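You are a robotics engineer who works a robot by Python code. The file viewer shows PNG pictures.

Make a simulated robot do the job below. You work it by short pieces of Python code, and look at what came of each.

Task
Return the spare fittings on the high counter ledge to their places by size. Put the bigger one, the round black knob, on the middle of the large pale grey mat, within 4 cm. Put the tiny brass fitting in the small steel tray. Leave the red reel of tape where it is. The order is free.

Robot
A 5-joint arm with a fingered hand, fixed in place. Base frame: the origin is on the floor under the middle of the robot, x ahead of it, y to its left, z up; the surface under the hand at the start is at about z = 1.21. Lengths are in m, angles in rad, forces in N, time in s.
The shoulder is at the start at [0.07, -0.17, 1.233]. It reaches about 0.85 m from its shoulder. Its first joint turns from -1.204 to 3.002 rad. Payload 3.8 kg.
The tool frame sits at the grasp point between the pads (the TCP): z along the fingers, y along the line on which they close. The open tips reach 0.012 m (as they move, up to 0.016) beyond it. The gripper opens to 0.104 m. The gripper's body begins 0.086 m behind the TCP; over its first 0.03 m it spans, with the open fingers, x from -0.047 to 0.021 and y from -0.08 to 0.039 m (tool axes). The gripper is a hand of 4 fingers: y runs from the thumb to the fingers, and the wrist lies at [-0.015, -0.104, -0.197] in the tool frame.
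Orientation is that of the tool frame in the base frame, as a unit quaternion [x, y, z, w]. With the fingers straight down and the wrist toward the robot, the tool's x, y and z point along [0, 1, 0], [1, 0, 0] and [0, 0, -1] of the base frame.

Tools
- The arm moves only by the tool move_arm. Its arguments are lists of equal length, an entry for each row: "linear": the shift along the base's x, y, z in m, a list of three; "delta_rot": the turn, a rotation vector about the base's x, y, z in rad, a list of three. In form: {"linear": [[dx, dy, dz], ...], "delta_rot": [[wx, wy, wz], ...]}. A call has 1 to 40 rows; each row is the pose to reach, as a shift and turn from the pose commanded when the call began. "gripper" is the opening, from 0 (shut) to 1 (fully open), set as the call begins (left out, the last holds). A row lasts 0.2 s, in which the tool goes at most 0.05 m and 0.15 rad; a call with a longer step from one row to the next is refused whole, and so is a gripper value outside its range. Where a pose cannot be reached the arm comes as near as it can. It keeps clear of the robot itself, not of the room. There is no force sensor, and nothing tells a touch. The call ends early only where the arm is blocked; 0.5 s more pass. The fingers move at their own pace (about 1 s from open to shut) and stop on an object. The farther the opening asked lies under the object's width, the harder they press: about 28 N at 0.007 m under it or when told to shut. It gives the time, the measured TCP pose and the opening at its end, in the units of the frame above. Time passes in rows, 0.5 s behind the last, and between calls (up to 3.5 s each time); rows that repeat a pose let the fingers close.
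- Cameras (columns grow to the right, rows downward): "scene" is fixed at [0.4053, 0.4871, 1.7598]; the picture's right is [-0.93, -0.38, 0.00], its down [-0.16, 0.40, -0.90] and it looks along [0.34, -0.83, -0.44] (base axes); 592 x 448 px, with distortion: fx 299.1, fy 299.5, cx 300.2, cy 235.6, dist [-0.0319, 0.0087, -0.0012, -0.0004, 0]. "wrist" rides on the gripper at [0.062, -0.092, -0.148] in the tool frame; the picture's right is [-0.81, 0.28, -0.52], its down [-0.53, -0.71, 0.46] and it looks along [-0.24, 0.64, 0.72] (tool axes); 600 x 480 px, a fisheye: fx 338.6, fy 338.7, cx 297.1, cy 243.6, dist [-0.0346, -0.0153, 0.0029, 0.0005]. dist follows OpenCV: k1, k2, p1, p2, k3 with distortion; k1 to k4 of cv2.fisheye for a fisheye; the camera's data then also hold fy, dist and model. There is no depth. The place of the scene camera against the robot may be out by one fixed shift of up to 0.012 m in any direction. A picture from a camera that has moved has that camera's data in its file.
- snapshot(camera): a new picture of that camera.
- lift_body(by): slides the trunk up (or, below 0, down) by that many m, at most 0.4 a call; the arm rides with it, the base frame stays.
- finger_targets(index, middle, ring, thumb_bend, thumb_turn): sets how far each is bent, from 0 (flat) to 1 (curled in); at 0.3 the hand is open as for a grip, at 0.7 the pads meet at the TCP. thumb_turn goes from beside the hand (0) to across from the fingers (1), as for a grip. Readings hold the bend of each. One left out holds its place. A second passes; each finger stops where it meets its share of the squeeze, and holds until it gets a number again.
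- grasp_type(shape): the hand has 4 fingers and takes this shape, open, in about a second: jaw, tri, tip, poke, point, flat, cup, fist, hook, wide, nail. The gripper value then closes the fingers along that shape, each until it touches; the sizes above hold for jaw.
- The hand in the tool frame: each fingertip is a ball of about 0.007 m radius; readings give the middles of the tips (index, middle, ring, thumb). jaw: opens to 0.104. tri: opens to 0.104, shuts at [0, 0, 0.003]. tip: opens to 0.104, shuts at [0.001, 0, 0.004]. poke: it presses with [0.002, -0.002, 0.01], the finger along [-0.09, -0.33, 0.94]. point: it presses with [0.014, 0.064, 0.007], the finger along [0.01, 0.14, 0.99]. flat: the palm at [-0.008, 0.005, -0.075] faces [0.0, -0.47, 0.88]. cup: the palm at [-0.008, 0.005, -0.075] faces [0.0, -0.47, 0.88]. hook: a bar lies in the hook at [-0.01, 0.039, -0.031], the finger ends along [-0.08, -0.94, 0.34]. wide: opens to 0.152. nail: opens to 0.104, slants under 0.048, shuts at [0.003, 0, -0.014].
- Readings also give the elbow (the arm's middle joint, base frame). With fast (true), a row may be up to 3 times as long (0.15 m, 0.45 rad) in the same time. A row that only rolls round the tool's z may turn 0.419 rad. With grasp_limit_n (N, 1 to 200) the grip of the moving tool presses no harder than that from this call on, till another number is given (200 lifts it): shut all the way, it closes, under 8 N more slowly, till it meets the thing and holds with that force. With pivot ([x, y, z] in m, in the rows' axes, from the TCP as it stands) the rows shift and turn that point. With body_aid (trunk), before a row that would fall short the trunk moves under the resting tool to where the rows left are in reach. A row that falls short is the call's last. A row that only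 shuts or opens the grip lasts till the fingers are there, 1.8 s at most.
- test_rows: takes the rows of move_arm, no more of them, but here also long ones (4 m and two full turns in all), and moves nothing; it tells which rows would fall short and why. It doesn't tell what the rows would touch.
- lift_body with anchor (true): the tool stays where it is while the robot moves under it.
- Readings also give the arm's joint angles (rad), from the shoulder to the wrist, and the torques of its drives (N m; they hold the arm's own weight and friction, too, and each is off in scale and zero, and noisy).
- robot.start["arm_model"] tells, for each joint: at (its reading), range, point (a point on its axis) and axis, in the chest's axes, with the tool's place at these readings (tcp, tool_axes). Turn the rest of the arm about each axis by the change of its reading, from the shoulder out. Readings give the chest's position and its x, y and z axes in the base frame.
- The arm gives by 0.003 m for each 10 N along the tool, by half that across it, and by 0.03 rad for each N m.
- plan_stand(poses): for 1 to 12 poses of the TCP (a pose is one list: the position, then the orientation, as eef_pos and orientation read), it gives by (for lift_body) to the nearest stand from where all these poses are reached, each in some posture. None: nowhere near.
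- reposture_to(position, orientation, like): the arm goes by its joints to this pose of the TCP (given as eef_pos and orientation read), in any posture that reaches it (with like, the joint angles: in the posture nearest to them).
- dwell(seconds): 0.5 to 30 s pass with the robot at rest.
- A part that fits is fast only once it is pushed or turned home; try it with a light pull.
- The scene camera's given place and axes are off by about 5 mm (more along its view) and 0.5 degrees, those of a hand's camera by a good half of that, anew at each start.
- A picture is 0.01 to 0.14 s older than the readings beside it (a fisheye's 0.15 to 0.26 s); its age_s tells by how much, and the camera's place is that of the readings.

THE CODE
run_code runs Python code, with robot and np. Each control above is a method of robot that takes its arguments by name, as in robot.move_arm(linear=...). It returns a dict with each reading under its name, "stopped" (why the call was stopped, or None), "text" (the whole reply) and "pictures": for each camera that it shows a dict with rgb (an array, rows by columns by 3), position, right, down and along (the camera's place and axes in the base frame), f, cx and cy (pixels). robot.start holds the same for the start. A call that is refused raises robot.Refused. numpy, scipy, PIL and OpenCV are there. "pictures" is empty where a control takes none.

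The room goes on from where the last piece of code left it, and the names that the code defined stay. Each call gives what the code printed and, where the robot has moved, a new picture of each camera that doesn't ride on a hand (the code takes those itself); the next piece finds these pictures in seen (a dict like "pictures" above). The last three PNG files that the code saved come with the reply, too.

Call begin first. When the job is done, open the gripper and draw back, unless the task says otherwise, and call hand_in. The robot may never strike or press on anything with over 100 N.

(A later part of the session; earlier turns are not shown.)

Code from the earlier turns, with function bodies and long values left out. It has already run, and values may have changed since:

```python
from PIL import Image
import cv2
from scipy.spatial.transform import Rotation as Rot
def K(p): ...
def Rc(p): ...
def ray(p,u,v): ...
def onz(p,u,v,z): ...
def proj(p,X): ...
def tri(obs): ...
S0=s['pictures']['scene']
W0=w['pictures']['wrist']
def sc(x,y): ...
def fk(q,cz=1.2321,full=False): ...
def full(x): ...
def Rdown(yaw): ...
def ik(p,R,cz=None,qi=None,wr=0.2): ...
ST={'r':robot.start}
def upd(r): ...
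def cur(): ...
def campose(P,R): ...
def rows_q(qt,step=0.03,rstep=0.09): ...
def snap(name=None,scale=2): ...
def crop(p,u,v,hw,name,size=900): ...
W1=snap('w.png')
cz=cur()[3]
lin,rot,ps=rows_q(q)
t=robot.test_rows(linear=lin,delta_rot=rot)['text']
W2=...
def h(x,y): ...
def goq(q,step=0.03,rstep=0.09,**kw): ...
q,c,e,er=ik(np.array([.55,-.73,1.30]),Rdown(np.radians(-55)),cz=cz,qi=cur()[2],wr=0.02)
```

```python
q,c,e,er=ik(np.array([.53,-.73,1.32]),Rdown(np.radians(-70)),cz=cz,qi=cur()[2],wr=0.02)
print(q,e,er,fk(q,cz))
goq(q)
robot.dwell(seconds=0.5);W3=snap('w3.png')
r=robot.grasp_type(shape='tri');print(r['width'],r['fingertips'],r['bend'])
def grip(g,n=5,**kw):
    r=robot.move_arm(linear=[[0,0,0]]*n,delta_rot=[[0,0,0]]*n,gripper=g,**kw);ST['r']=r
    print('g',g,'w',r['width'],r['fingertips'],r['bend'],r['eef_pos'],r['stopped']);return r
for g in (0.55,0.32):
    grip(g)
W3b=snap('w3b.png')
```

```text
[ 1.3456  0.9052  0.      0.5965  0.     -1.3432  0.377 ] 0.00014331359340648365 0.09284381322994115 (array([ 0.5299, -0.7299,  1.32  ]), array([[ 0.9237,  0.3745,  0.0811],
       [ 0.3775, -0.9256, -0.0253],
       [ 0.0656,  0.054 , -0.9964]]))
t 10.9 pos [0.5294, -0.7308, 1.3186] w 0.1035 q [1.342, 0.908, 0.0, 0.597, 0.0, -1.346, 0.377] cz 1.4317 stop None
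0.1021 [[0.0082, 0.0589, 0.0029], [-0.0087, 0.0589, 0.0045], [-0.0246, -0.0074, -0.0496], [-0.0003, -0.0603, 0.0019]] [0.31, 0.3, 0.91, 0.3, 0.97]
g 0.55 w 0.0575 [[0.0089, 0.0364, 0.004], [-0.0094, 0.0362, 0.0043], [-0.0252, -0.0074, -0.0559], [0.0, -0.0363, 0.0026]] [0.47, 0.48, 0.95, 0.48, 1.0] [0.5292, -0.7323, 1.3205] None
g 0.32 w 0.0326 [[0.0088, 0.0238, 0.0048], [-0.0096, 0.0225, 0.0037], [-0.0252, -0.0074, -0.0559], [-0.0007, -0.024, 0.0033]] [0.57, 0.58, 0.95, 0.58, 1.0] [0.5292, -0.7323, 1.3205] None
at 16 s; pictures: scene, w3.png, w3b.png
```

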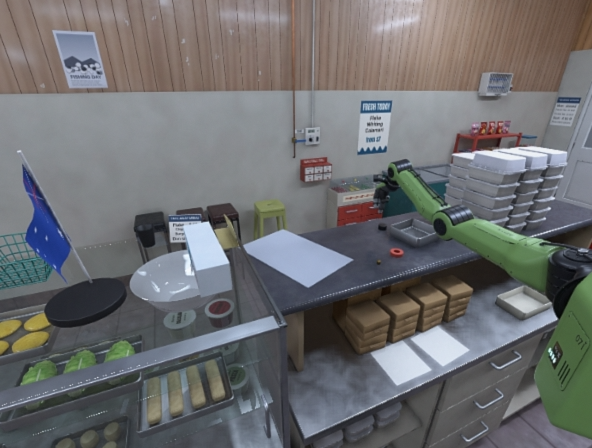

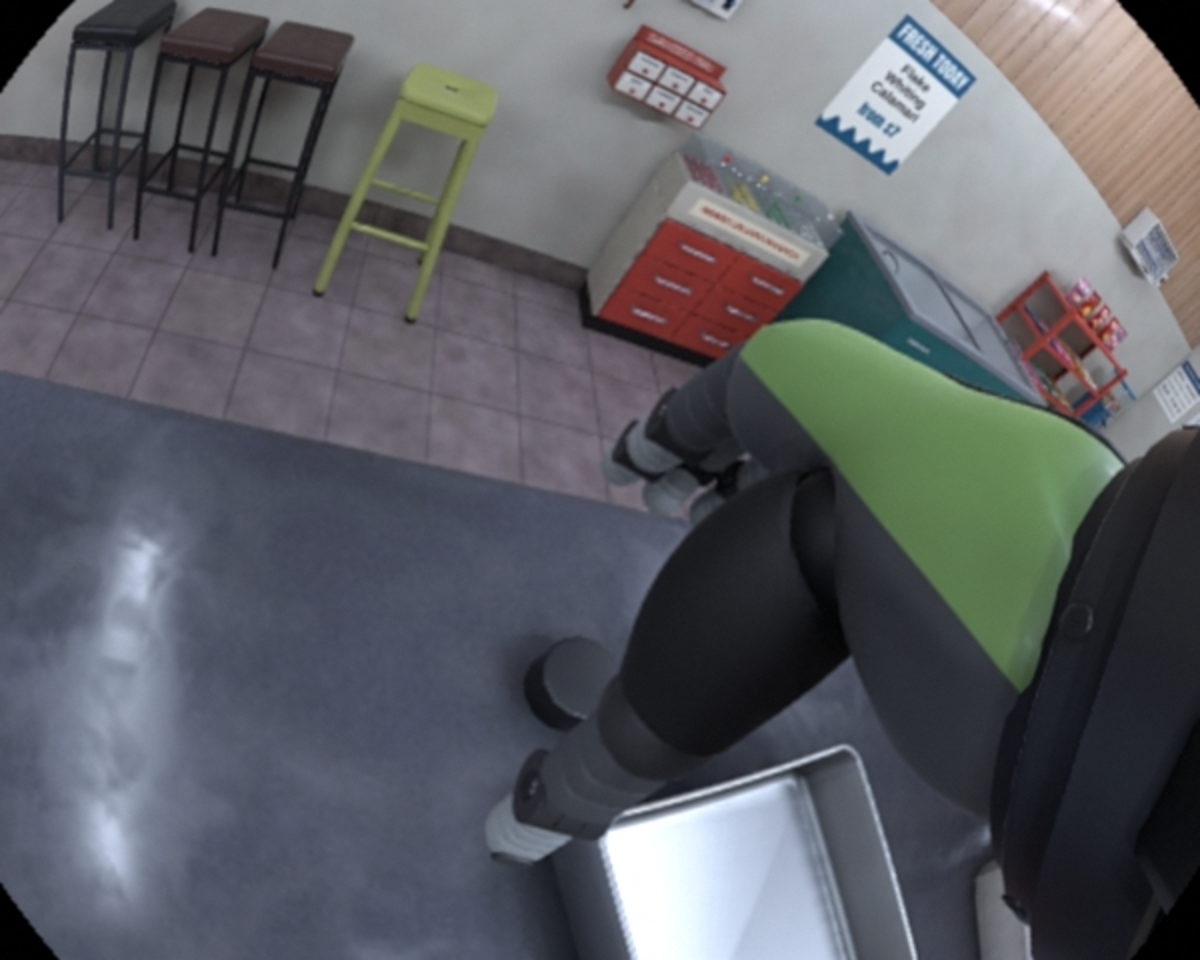

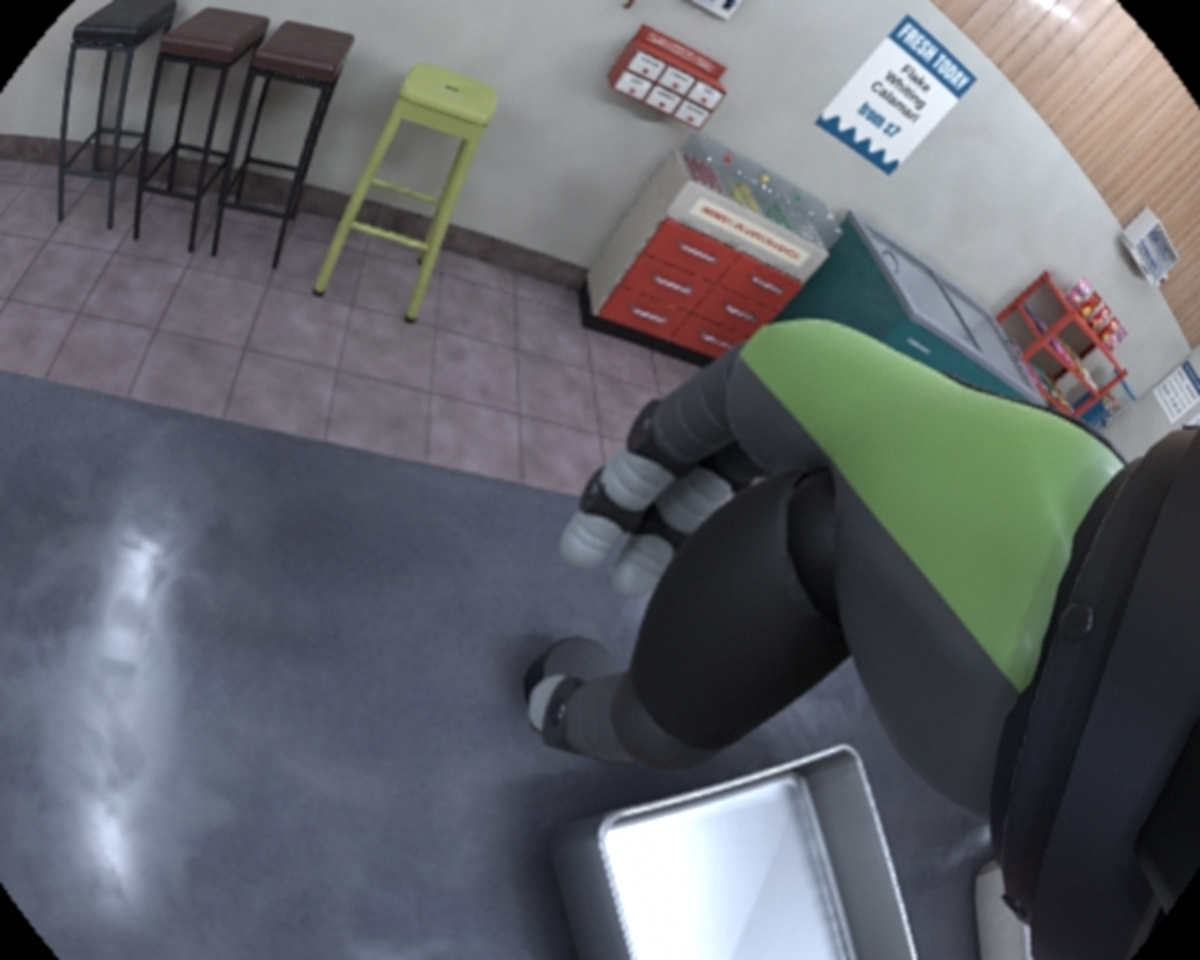

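```python
grip(1.0)
q,c,e,er=ik(np.array([.42,-.79,1.32]),Rdown(np.radians(-65)),cz=cz,qi=cur()[2],wr=0.02)
print(q,e,er,fk(q,cz));print(proj(campose(*fk(q,cz)),[.506,-.775,1.228]))
goq(q)
robot.dwell(seconds=0.5);W4=snap('w4.png')
q,c,e,er=ik(np.array([.45,-.71,1.315]),Rdown(np.radians(-40)),cz=cz,qi=cur()[2],wr=0.02)
print(q,e,er,fk(q,cz));print(proj(campose(*fk(q,cz)),[.506,-.775,1.228]))
goq(q)
robot.dwell(seconds=0.5);W5=snap('w5.png')
```

```text
g 1.0 w 0.0976 [[0.0093, 0.0585, 0.0028], [-0.0089, 0.0587, 0.0033], [-0.0252, -0.0074, -0.0559], [-0.0009, -0.0587, 0.0011]] [0.3, 0.3, 0.95, 0.35, 0.97] [0.5292, -0.7323, 1.3205] None
[ 1.5058  1.0727  0.      0.3886  0.     -1.3254  0.0808] 7.554741362867172e-05 0.04217164474202596 (array([ 0.42  , -0.7901,  1.32  ]), array([[ 0.9079,  0.4184, -0.0271],
       [ 0.4191, -0.9074,  0.0321],
       [-0.0111, -0.0405, -0.9991]]))
[[154.5666 258.662 ]]
t 23.9 pos [0.422, -0.7892, 1.321] w 0.0976 q [1.503, 1.072, 0.0, 0.391, 0.0, -1.328, 0.086] cz 1.4313 stop None
[ 1.84    1.0155  0.      0.0349  0.     -1.3731 -0.3753] 0.00042145234737517415 0.23535499899940734 (array([ 0.4502, -0.7104,  1.3151]), array([[ 0.6032,  0.788 , -0.123 ],
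       [ 0.7937, -0.5779,  0.1902],
       [ 0.0788, -0.2123, -0.974 ]]))
[[311.0207 250.8709]]
t 27.3 pos [0.4531, -0.7113, 1.316] w 0.0976 q [1.833, 1.012, 0.0, 0.044, 0.0, -1.381, -0.374] cz 1.4313 stop None
at 28 s; pictures: scene, w4.png, w5.png
```

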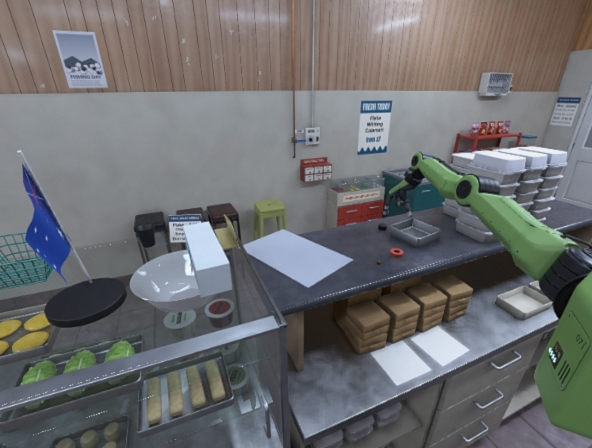

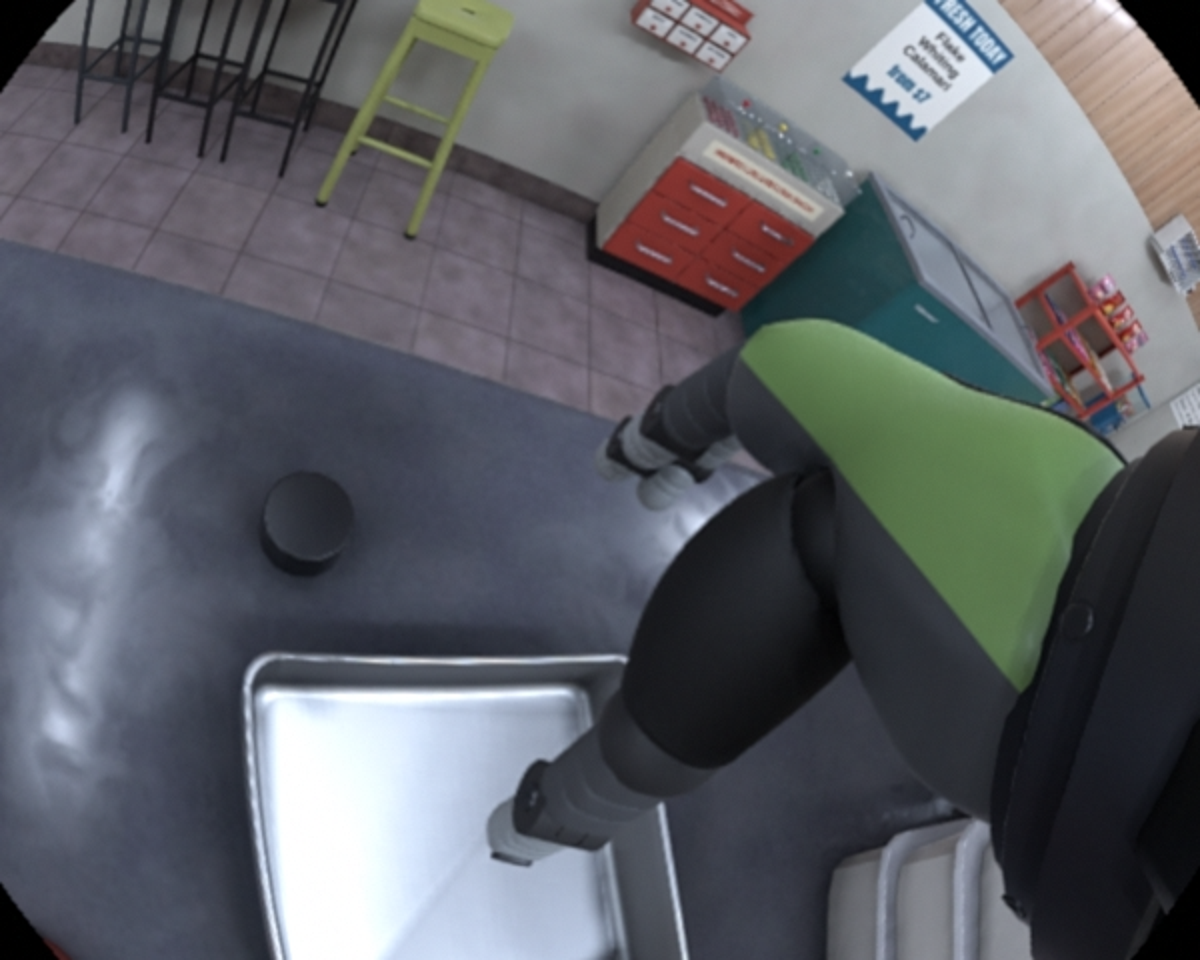

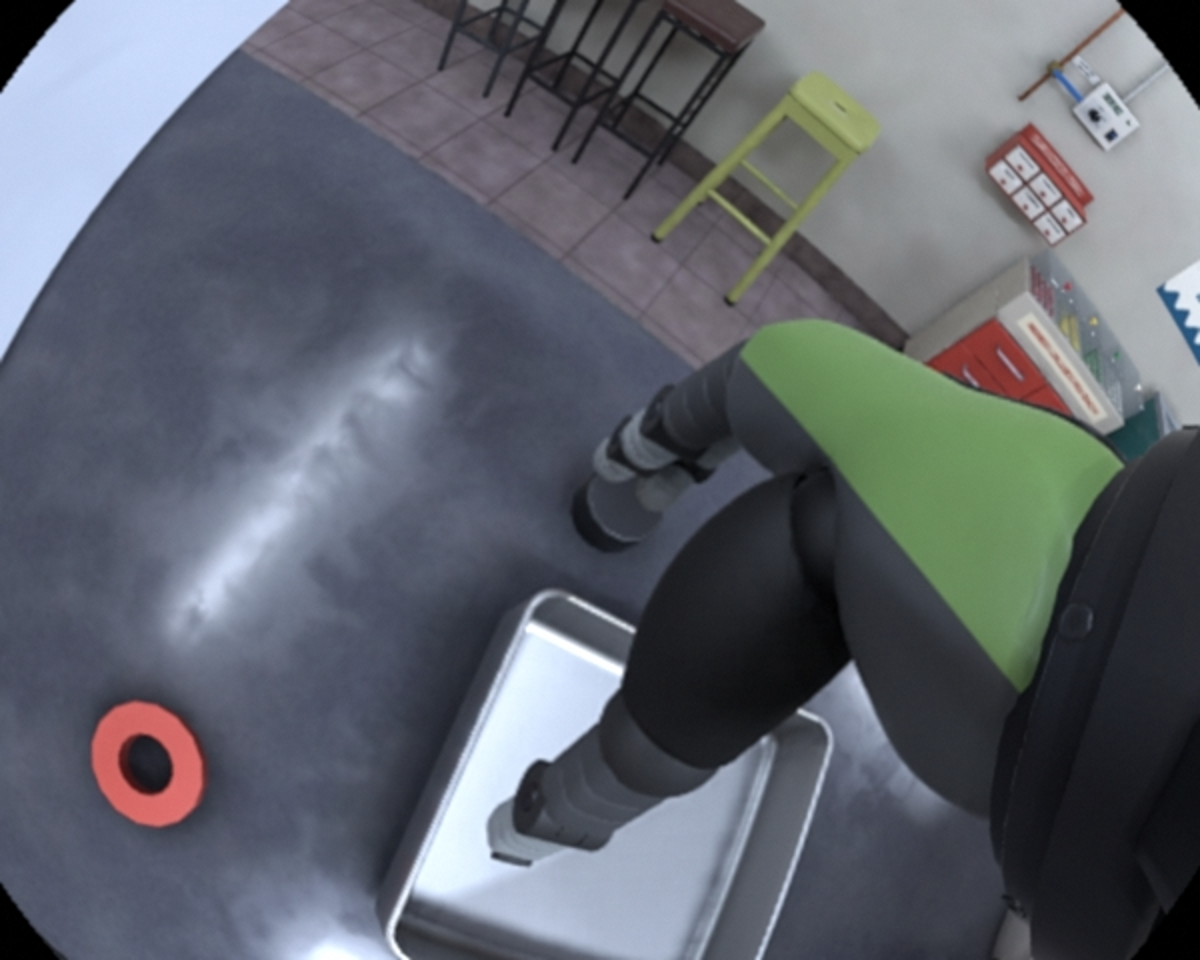

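```python
from scipy.ndimage import map_coordinates, gaussian_filter
def cylpts(c,r,z,n=72):
    a=np.linspace(0,2*np.pi,n,endpoint=False);return np.c_[c[0]+r*np.cos(a),c[1]+r*np.sin(a),np.full(n,z)]
def overlay(views,c,r,z0,z1,name,hw=36,sc_=8,gain=2.0,extra=None):
    tiles=[]
    for p in views:
        u,v=proj(p,[c[0],c[1],(z0+z1)/2])[0];u0=int(u)-hw;v0=int(v)-hw
        t=np.array(Image.fromarray(np.clip(p['rgb'].astype(float)*gain,0,255).astype(np.uint8)).crop((u0,v0,u0+2*hw,v0+2*hw)).resize((2*hw*sc_,)*2,Image.BICUBIC))
        for z,col in ((z1,(255,0,0)),(z0,(0,255,0))):
            for x,y in proj(p,cylpts(c,r,z,36)):
                cv2.circle(t,(int((x-u0+.5)*sc_),int((y-v0+.5)*sc_)),2,col,-1)
        tiles.append(t)
    while len(tiles)%2: tiles.append(np.zeros_like(tiles[0]))
    Image.fromarray(np.vstack([np.hstack(tiles[i:i+2]) for i in range(0,len(tiles),2)])).save(name)
print(tri([(W2,207+452/12-.5,287+405/12-.5),(W4,*h(309,516)),(W5,*h(624,501))]))
print(tri([(W1,*h(453,726)),(W5,*h(147,764))]))
X,_=tri([(W2,207+452/12-.5,287+405/12-.5),(W4,*h(309,516)),(W5,*h(624,501))])
overlay([W2,W3,W4,W5],X,0.0165,X[2]-.018,X[2],'o.png')
print('tray corners',tri([(W2,*h(440,757)),(W3b,*h(606,820)),(W4,*h(254,661)),(W5,*h(543,593))]))
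print(tri([(W2,*h(725,798)),(W3b,*h(855,749)),(W5,*h(828,727))]))
print(tri([(W1,*h(620,857)),(W5,*h(392,942))]))
```

```text
(array([ 0.5063, -0.7739,  1.2312]), [array([ 1.0315, -0.7707]), array([0.0272, 1.1807]), array([-0.8595, -0.4007])])
(array([ 0.4238, -0.5615,  1.2263]), [array([-0.1618,  0.43  ]), array([ 0.1228, -0.575 ])])
tray corners (array([ 0.4687, -0.7205,  1.2538]), [array([ 1.6905, -1.2346]), array([-0.6523,  1.1697]), array([0.6899, 1.8286]), array([-0.8105, -1.3792])])
(array([ 0.3875, -0.8316,  1.2606]), [array([0.2365, 0.0943]), array([ 0.3273, -0.5527]), array([-0.8211,  0.2204])])
(array([ 0.355 , -0.6392,  1.2632]), [array([ 0.1639, -0.8396]), array([-0.0611,  1.311 ])])
at 28 s; pictures: o.png
```

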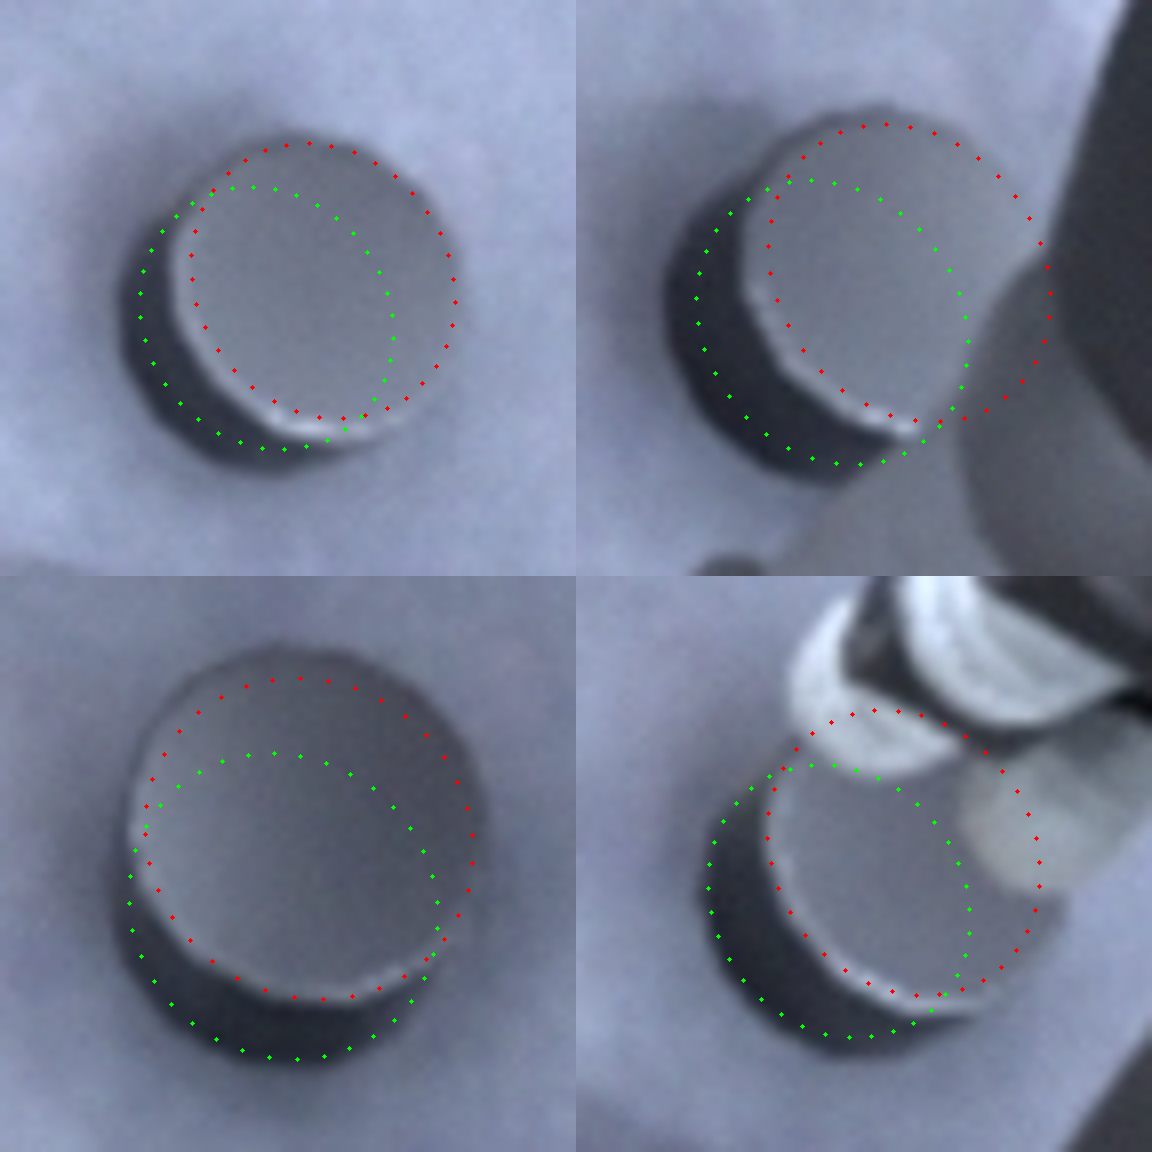

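```python
def toolcam():
    p=dict(W0); r0=robot.start
    R0=Rot.from_quat(r0['orientation']).as_matrix()
    return p,R0
print('cam in tool', [ (Rot.from_quat(robot.start['orientation']).as_matrix().T@(W0['position']-np.array(robot.start['eef_pos'])))])
def tips_overlay(p,tips,name,box=(220,190,380,450),sc_=5):
    cp=campose(np.zeros(3),np.eye(3))
    t=np.array(Image.fromarray(p['rgb']).crop(box).resize(((box[2]-box[0])*sc_,(box[3]-box[1])*sc_),Image.BICUBIC))
    for T in tips:
        (x,y),=proj(cp,T);d=np.linalg.norm(np.array(T)-cp['position'])
        cv2.circle(t,(int((x-box[0]+.5)*sc_),int((y-box[1]+.5)*sc_)),int(338.6*.007/d*sc_),(255,0,0),1)
    if name: Image.fromarray(t).save(name)
    return t
a=tips_overlay(W3b,[[0.0088,0.0238,0.0048],[-0.0096,0.0225,0.0037],[-0.0007,-0.024,0.0033]],None,sc_=4)
b=tips_overlay(W4,[[0.0093, 0.0585, 0.0028], [-0.0089, 0.0587, 0.0033], [-0.0009, -0.0587, 0.0011]],None,sc_=4)
Image.fromarray(np.hstack([a,b])).save('o.png')
KN=np.array([.5063,-.7739,1.224]);MAT=np.array([.790,-.428,1.226])
for n,p in (('knob',KN),('mat',MAT)):
  for yaw in range(-100,1,10):
    q,c,e,er=ik(p,Rdown(np.radians(yaw)),wr=0.01,qi=[1.4,.9,0,.3,0,-1,0])
    R=fk(q,c)[1]
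    print(n,yaw,q,round(c,3),round(e,4),'err',round(np.degrees(er),1),'up in tool',R.T@[0,0,1],'yaw',np.degrees(np.arctan2(R[1,1],R[0,1])).round(1))
```

```text
cam in tool [array([ 0.0616, -0.0931, -0.1478])]
knob -100 [ 1.0866  0.93    0.      0.4568  0.     -1.0736  0.9541] 1.461 0.0001 err 16.3 up in tool [ 0.2418  0.0576 -0.9686] yaw -92.7
knob -90 [ 1.1232  0.9295  0.      0.4225  0.     -1.0446  0.7824] 1.457 0.0001 err 11.8 up in tool [ 0.1642  0.0821 -0.983 ] yaw -85.3
knob -80 [ 1.1916  0.9307  0.      0.361   0.     -1.0131  0.5931] 1.45 0.0001 err 7.8 up in tool [ 0.0916  0.0877 -0.9919] yaw -77.5
knob -70 [ 1.3092  0.9379  0.      0.2677  0.     -0.9812  0.3745] 1.433 0.0 err 5.1 up in tool [ 0.0365  0.0794 -0.9962] yaw -69.2
knob -60 [ 1.4664  0.9527  0.      0.1637  0.     -0.9537  0.135 ] 1.403 0.0 err 4.5 up in tool [ 0.0043  0.0785 -0.9969] yaw -60.3
knob -50 [ 1.6167  0.9679  0.      0.0792  0.     -0.9318 -0.093 ] 1.371 0.0001 err 6.0 up in tool [-0.0253  0.0989 -0.9948] yaw -51.4
knob -40 [ 1.7327  0.9771  0.      0.0349  0.     -0.9291 -0.2937] 1.341 0.0001 err 9.1 up in tool [-0.0714  0.128  -0.9892] yaw -43.0
knob -30 [ 1.8083  0.9776  0.      0.0349  0.     -0.9526 -0.4657] 1.312 0.0001 err 13.2 up in tool [-0.1379  0.1496 -0.9791] yaw -35.4
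knob -20 [ 1.8594  0.9744  0.      0.0349  0.     -0.9688 -0.624 ] 1.292 0.0002 err 18.0 up in tool [-0.2172  0.1562 -0.9636] yaw -28.1
knob -10 [ 1.8919  0.9693  0.      0.0349  0.     -0.9824 -0.7755] 1.278 0.0002 err 23.1 up in tool [-0.3036  0.1432 -0.942 ] yaw -21.0
knob 0 [ 1.9103  0.9632  0.      0.0349  0.     -0.996  -0.9257] 1.27 0.0002 err 28.4 up in tool [-0.3917  0.109  -0.9136] yaw -14.1
mat -100 [ 1.3439  0.3804  0.      0.3324  0.     -1.007   1.2751] 1.434 0.0003 err 43.5 up in tool [ 0.5788 -0.2537 -0.775 ] yaw -75.8
mat -90 [ 1.34    0.3805  0.      0.3383  0.     -0.9774  1.0999] 1.434 0.0003 err 39.1 up in tool [ 0.5448 -0.1543 -0.8243] yaw -68.7
mat -80 [ 1.3399  0.3792  0.      0.3395  0.     -0.9499  0.9321] 1.434 0.0002 err 34.3 up in tool [ 0.492  -0.0644 -0.8682] yaw -61.8
mat -70 [ 1.3442  0.377   0.      0.3356  0.     -0.9251  0.7715] 1.433 0.0002 err 29.3 up in tool [ 0.4243  0.0128 -0.9054] yaw -55.0
mat -60 [ 1.3543  0.374   0.      0.3244  0.     -0.903   0.6169] 1.431 0.0002 err 24.2 up in tool [ 0.3457  0.0756 -0.9353] yaw -48.3
mat -50 [ 1.3717  0.3705  0.      0.3045  0.     -0.8832  0.4668] 1.427 0.0001 err 19.2 up in tool [ 0.2598  0.1236 -0.9577] yaw -41.6
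mat -40 [ 1.3994  0.3667  0.      0.2734  0.     -0.8658  0.3188] 1.421 0.0001 err 14.6 up in tool [ 0.1701  0.1573 -0.9728] yaw -34.9
mat -30 [ 1.4388  0.3631  0.      0.2308  0.     -0.8503  0.1713] 1.411 0.0001 err 11.5 up in tool [ 0.0792  0.1786 -0.9807] yaw -28.1
mat -20 [ 1.4872  0.3596  0.      0.1819  0.     -0.8373  0.0242] 1.397 0.0001 err 11.1 up in tool [-0.0115  0.1905 -0.9816] yaw -21.3
mat -10 [ 1.5345  0.3559  0.      0.137   0.     -0.8265 -0.1206] 1.382 0.0001 err 13.7 up in tool [-0.1028  0.1945 -0.9755] yaw -14.6
mat 0 [ 1.5713  0.3513  0.      0.1036  0.     -0.8185 -0.2621] 1.369 0.0001 err 18.2 up in tool [-0.1957  0.1885 -0.9624] yaw -8.0
at 28 s; pictures: o.png
```

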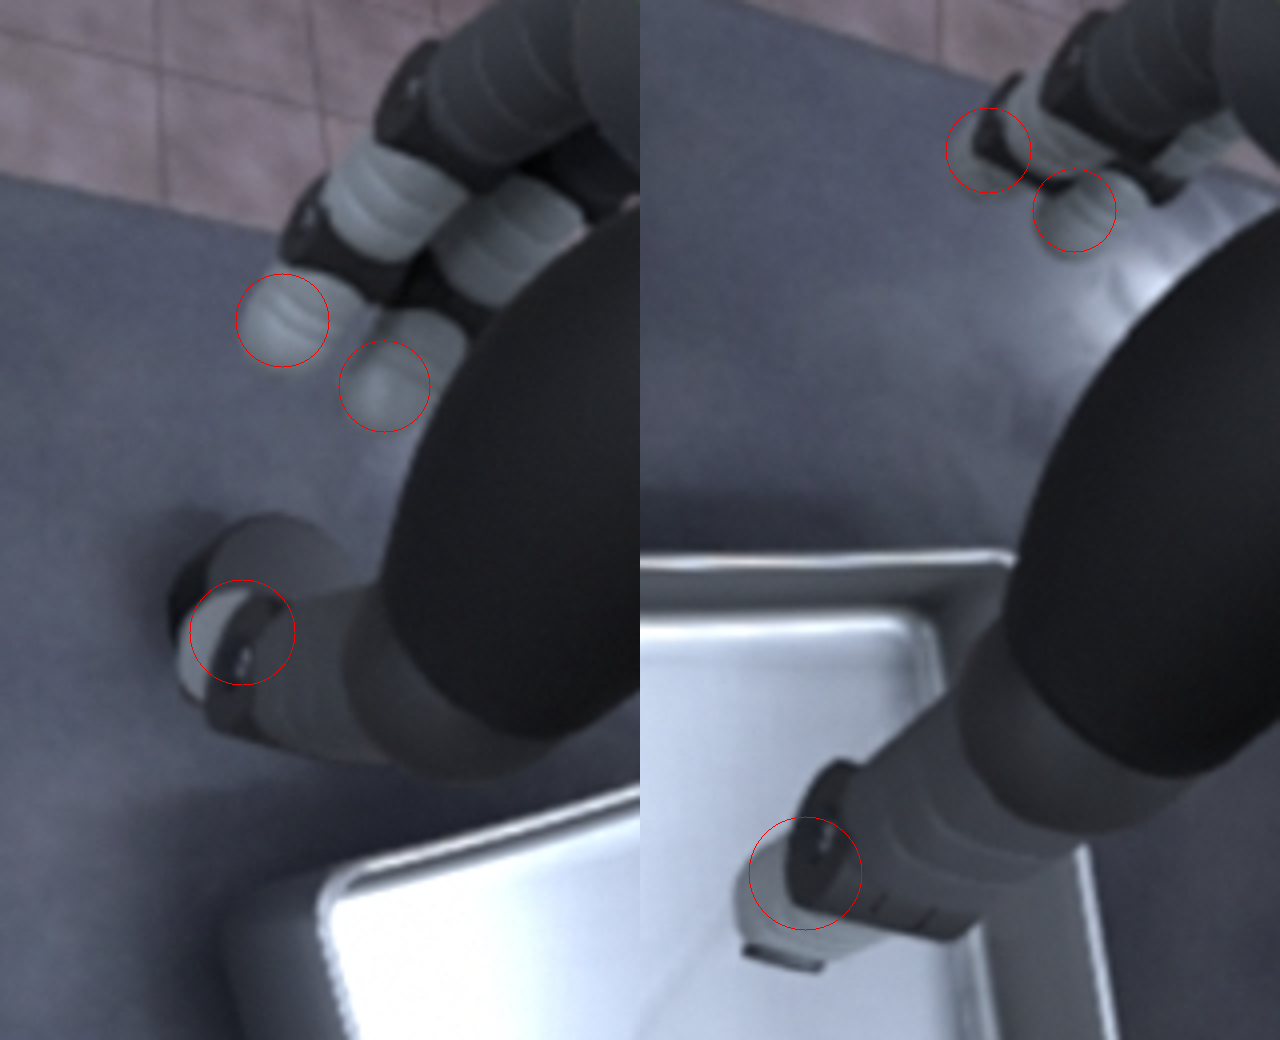

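```python
OFF=np.array([.0012,0,0])
def yawof(R): return np.degrees(np.arctan2(R[1,1],R[0,1]))
def plan_line(p1,R1,step=0.02,rstep=0.08,wr=0.01,hold=0):
    P,R,q,cz=cur();p1=np.array(p1,float)
    q1,_,e,er=ik(p1-OFF,R1,cz=cz,qi=q,wr=wr);Rf=fk(q1,cz)[1]
    rv=Rot.from_matrix(Rf@R.T).as_rotvec()
    n=int(max(np.ceil(np.linalg.norm(p1-P)/step),np.ceil(np.linalg.norm(rv)/rstep),1))
    lin=[];rot=[];qs=[]
    for i in range(1,n+1):
        a=i/n;p=P+(p1-P)*a;Rd=Rot.from_rotvec(rv*a).as_matrix()@R
        q,_,e,er=ik(p-OFF,Rd,cz=cz,qi=q,wr=wr);Pi,Ri=fk(q,cz)
        lin.append((Pi+OFF-P).tolist());rot.append(Rot.from_matrix(Ri@R.T).as_rotvec().tolist());qs.append(q)
    lin+= [lin[-1]]*hold;rot+=[rot[-1]]*hold
    print('plan n',n,'q',q,'e',round(e,4),'up',Ri.T@[0,0,1],'yaw',yawof(Ri).round(1))
    return lin,rot,np.array(qs)
def line(p1,R1,step=0.02,rstep=0.08,wr=0.01,hold=1,**kw):
    lin,rot,qs=plan_line(p1,R1,step,rstep,wr,hold)
    t=robot.test_rows(linear=lin,delta_rot=rot)['text']
    if not t.startswith('every'):
        print(t);return None
    r=upd(robot.move_arm(linear=lin,delta_rot=rot,**kw))
    P,R,_,_=cur();print('   up',R.T@[0,0,1],'yaw',yawof(R).round(1),'tips',[(P+R@t).round(4).tolist() for t in np.array(r['fingertips'])])
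    return r
upd(robot.lift_body(by=0.025))
cz=cur()[3]
qg,_,e,er=ik(KN+[0,0,.002]-OFF,Rdown(np.radians(-84)),cz=cz,qi=[1.2,.9,0,.4,0,-1,.6],wr=0.01)
Rg=fk(qg,cz)[1];print(qg,e,Rg.T@[0,0,1],yawof(Rg))
qh,_,e,er=ik(KN+[0,0,.075]-OFF,Rg,cz=cz,qi=qg,wr=0.01);print(qh,e,er)
print(rows_q(qh)[2])
goq(qh,gripper=0.6)
robot.dwell(seconds=0.5);W6=snap('w.png')
```

```text
t 30.8 pos [0.4518, -0.7108, 1.3408] w 0.0976 q [1.831, 1.012, 0.0, 0.052, 0.0, -1.386, -0.372] cz 1.4555 stop None
[ 1.1588  0.931   0.      0.3921  0.     -1.0322  0.6708] 7.853405649572599e-05 [ 0.1164  0.0852 -0.9895] -80.72643327108683
[ 1.2329  0.9592  0.      0.5301  0.     -1.1866  0.61  ] 1.3179250125655507e-05 0.030720255253125626
[[ 0.4504 -0.7102  1.3417]
 [ 0.4521 -0.7146  1.3394]
 [ 0.4543 -0.7202  1.3366]
 [ 0.4572 -0.7268  1.3332]
 [ 0.4608 -0.734   1.3295]
 [ 0.4651 -0.7414  1.3256]
 [ 0.47   -0.7486  1.3216]
 [ 0.4755 -0.7552  1.3176]
 [ 0.4812 -0.7609  1.3137]
 [ 0.487  -0.7655  1.31  ]
 [ 0.4925 -0.769   1.3066]
 [ 0.4975 -0.7714  1.3036]
 [ 0.5018 -0.773   1.301 ]
 [ 0.5051 -0.7739  1.299 ]]
t 34.1 pos [0.5064, -0.7754, 1.2982] w 0.0626 q [1.237, 0.958, 0.0, 0.522, 0.0, -1.18, 0.602] cz 1.4555 stop None
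at 35 s; pictures: scene, w.png
```

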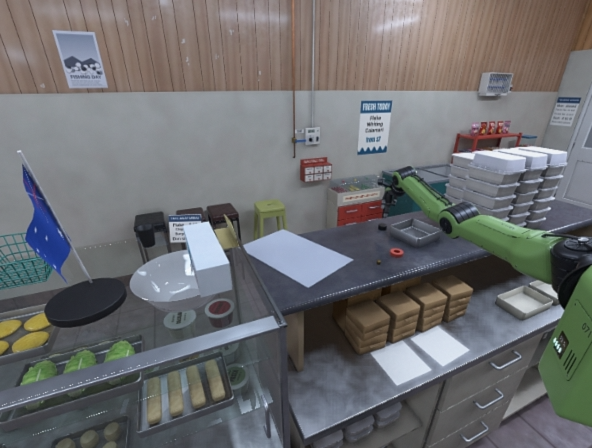

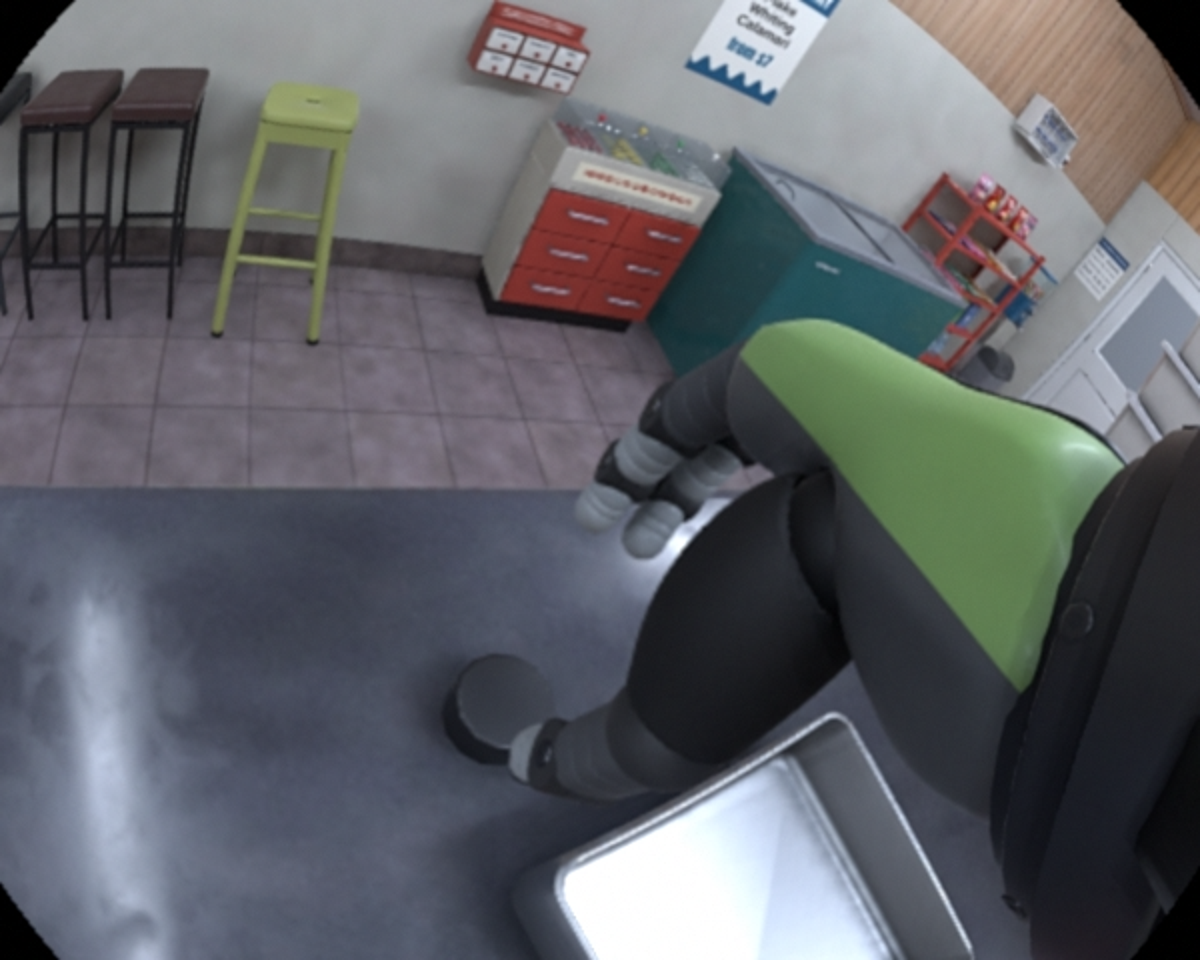

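```python
grip(0.55,3)
line([KN[0],KN[1],1.25],Rg,step=0.012)
robot.dwell(seconds=0.5);W7=snap('w.png')
overlay([W6,W7],KN,0.0183,1.212,1.231,'o.png',hw=48,sc_=6)
```

```text
g 0.55 w 0.0572 [[0.0073, 0.0349, 0.0038], [-0.0091, 0.036, 0.0043], [-0.0252, -0.0074, -0.0559], [0.0005, -0.0371, 0.003]] [0.48, 0.48, 0.95, 0.48, 1.0] [0.506, -0.7756, 1.2983] None
plan n 5 q [ 1.1786  0.9409  0.      0.4447  0.     -1.0928  0.6527] e 0.0 up [ 0.1195  0.0874 -0.989 ] yaw -80.6
t 37.6 pos [0.5069, -0.7719, 1.2507] w 0.0572 q [1.173, 0.939, 0.0, 0.457, 0.0, -1.105, 0.66] cz 1.4555 stop None
   up [ 0.1189  0.086  -0.9892] yaw -80.7 tips [[0.5201, -0.8052, 1.2508], [0.5043, -0.8091, 1.2485], [0.4737, -0.7653, 1.3024], [0.5018, -0.7355, 1.2446]]
at 38 s; pictures: scene, w.png, o.png
```

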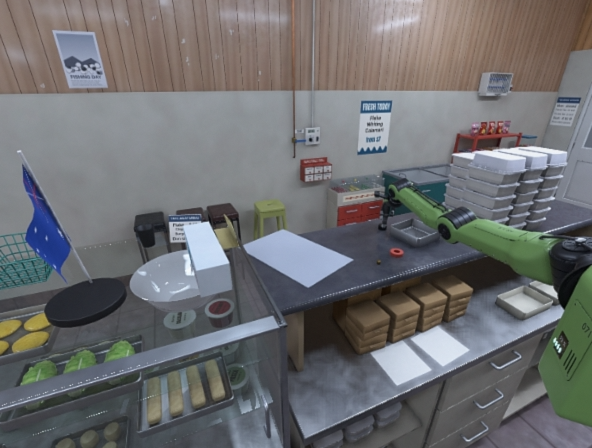

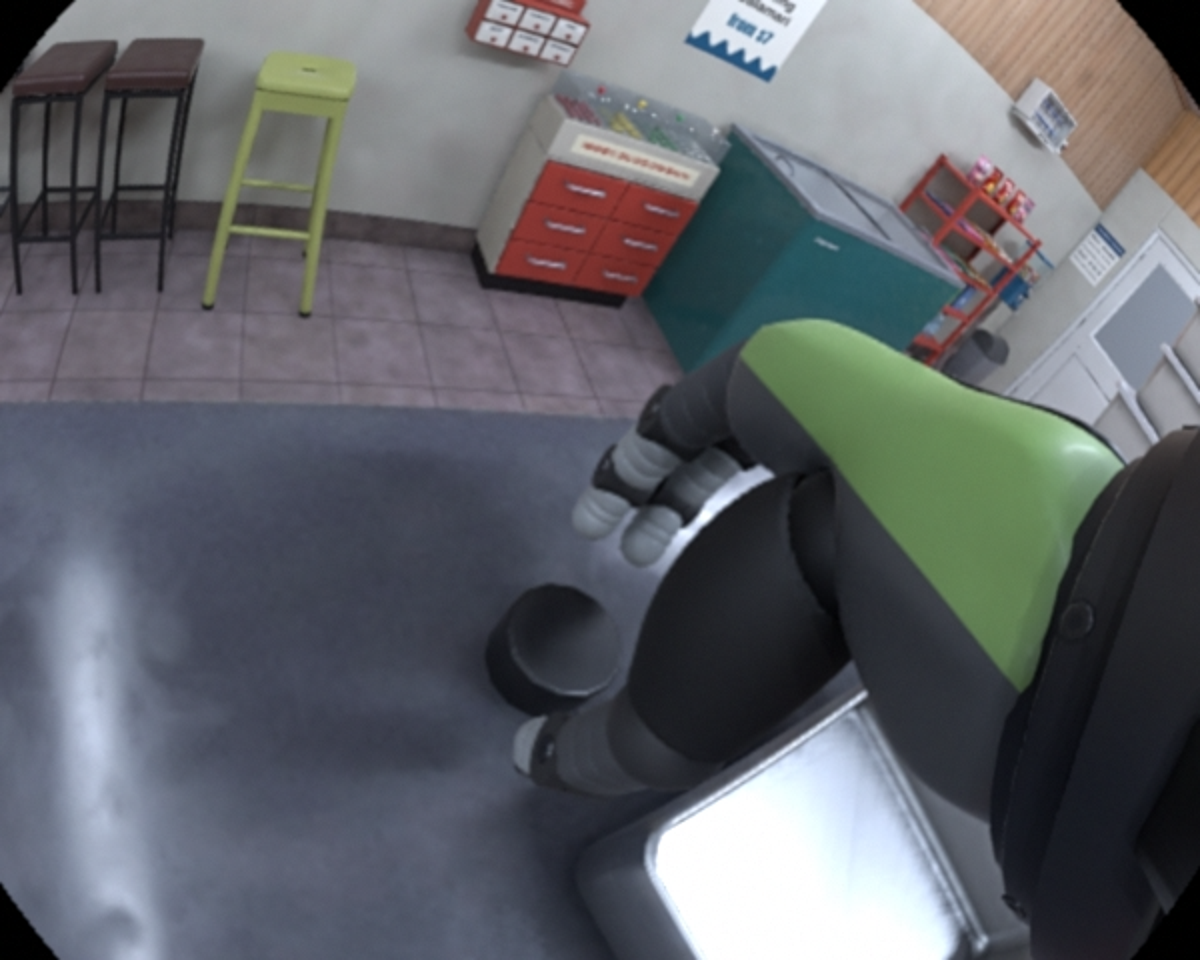

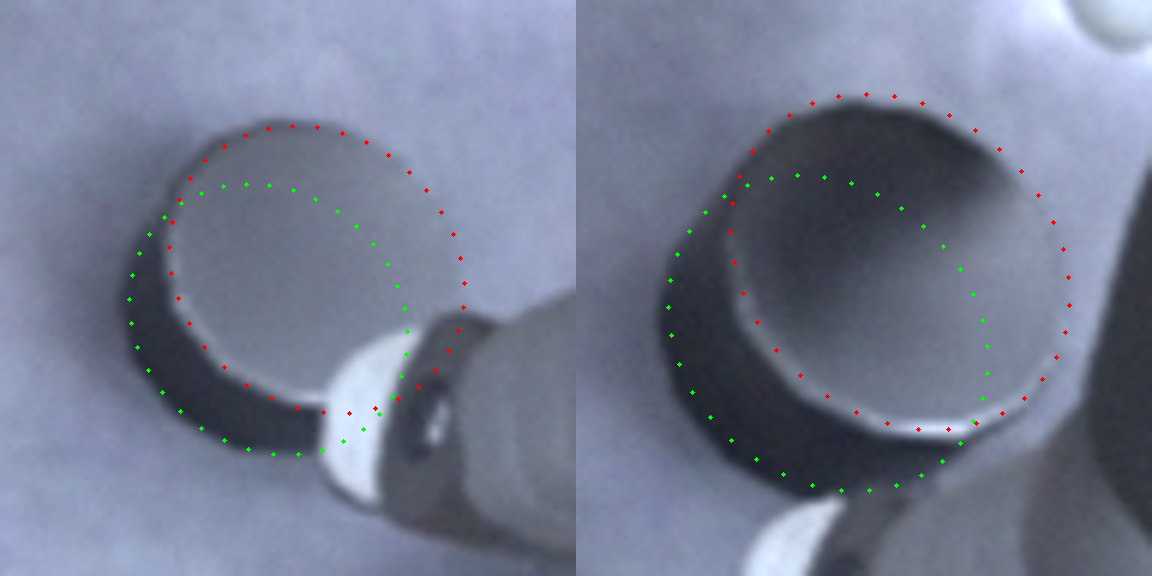

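```python
print(ST['r']['joint torques'])
r=upd(robot.lift_body(by=-0.024));print(r['joint torques'],r['fingertips'])
robot.dwell(seconds=0.5);W8=snap('w.png')
overlay([W8],KN,0.0183,1.212,1.231,'o.png',hw=72,sc_=5,gain=1.6)
```

```text
[12.33, 7.33, 0.71, 6.05, 0.14, 0.42, -0.06]
t 39.1 pos [0.5079, -0.7723, 1.2265] w 0.0573 q [1.169, 0.937, 0.0, 0.449, 0.0, -1.093, 0.661] cz 1.4347 stop None
[12.25, 6.33, 0.65, 5.32, 0.15, 0.48, -0.04] [[0.0073, 0.0349, 0.0038], [-0.0091, 0.036, 0.0043], [-0.0252, -0.0074, -0.0559], [0.0005, -0.0371, 0.003]]
at 40 s; pictures: scene, w.png, o.png
```

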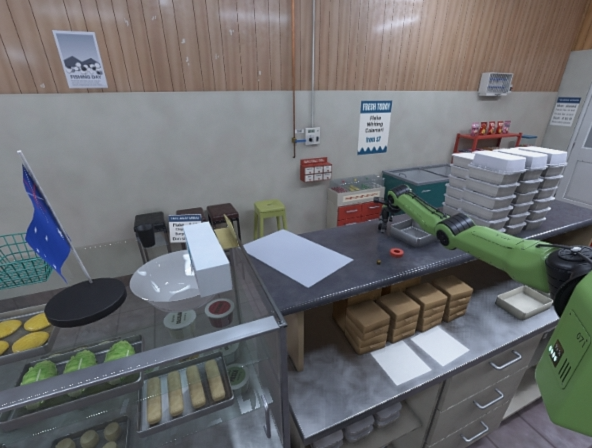

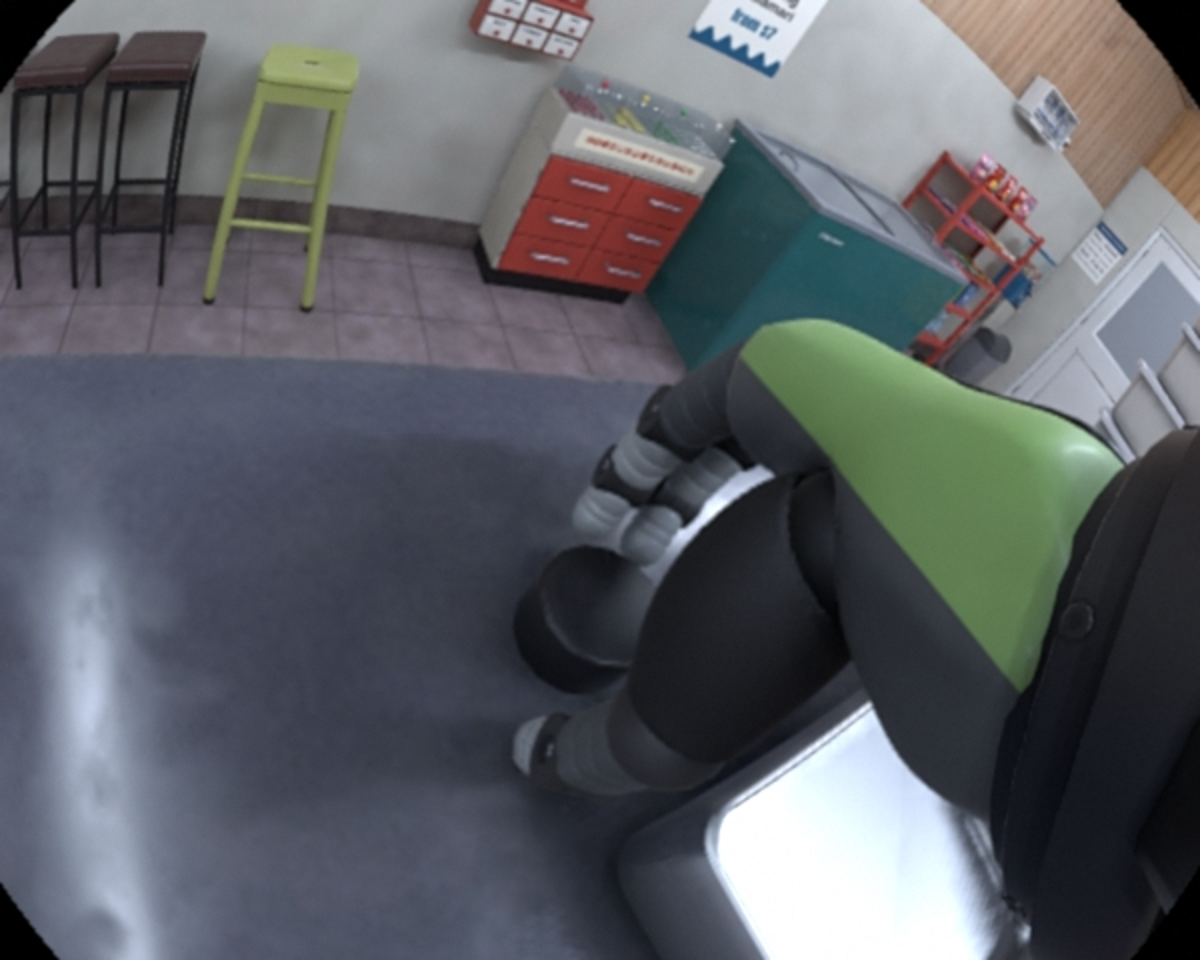

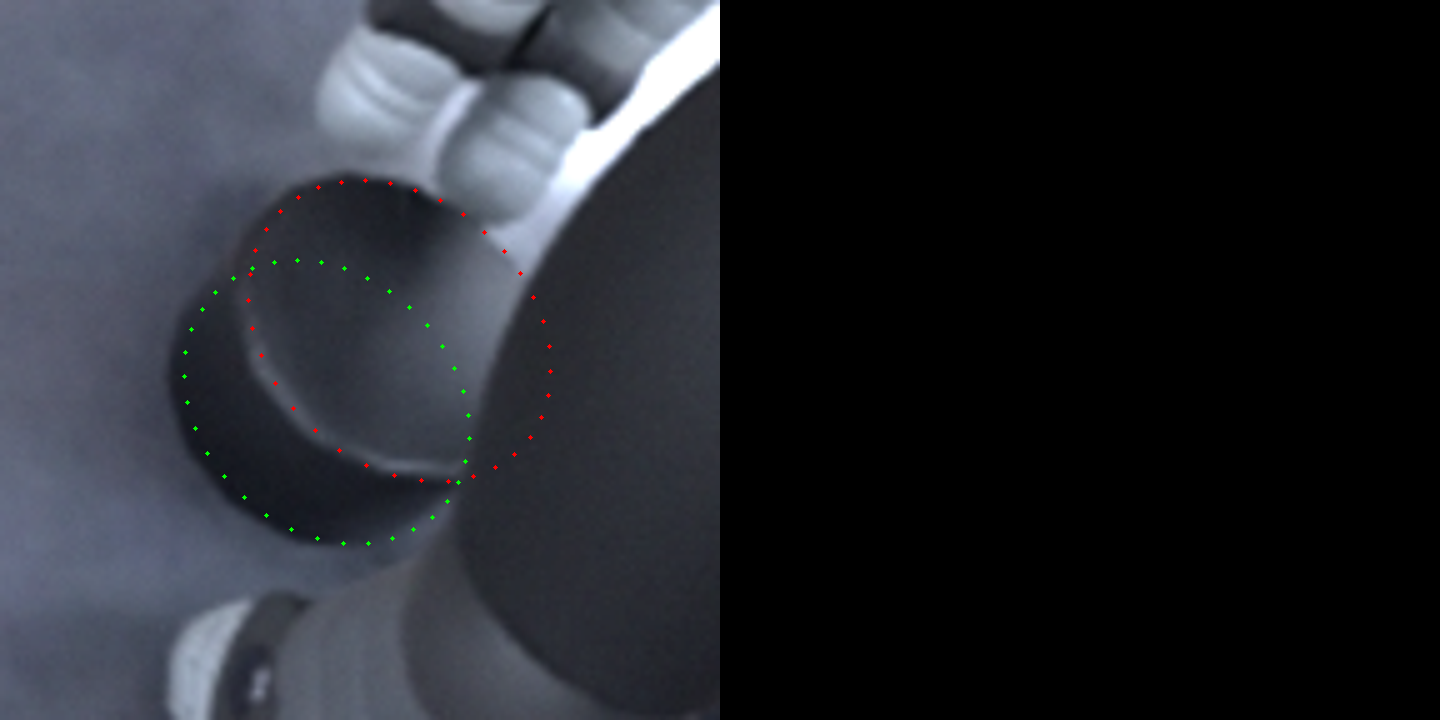

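```python
r=grip(0.0,8,grasp_limit_n=7);print(r['joint torques'])
robot.dwell(seconds=0.5);W9=snap('w.png')
overlay([W9],KN,0.0183,1.212,1.231,'o.png',hw=72,sc_=5,gain=1.6)
```

```text
g 0.0 w 0.0281 [[0.0091, 0.0189, 0.0035], [-0.0098, 0.0198, 0.0032], [-0.0252, -0.0043, -0.0648], [-0.0001, -0.0249, 0.0035]] [0.6, 0.6, 1.0, 0.57, 1.0] [0.5083, -0.7729, 1.2264] None
[12.6, 6.94, 0.44, 6.02, 0.15, 0.45, -0.06]
at 43 s; pictures: scene, w.png, o.png
```

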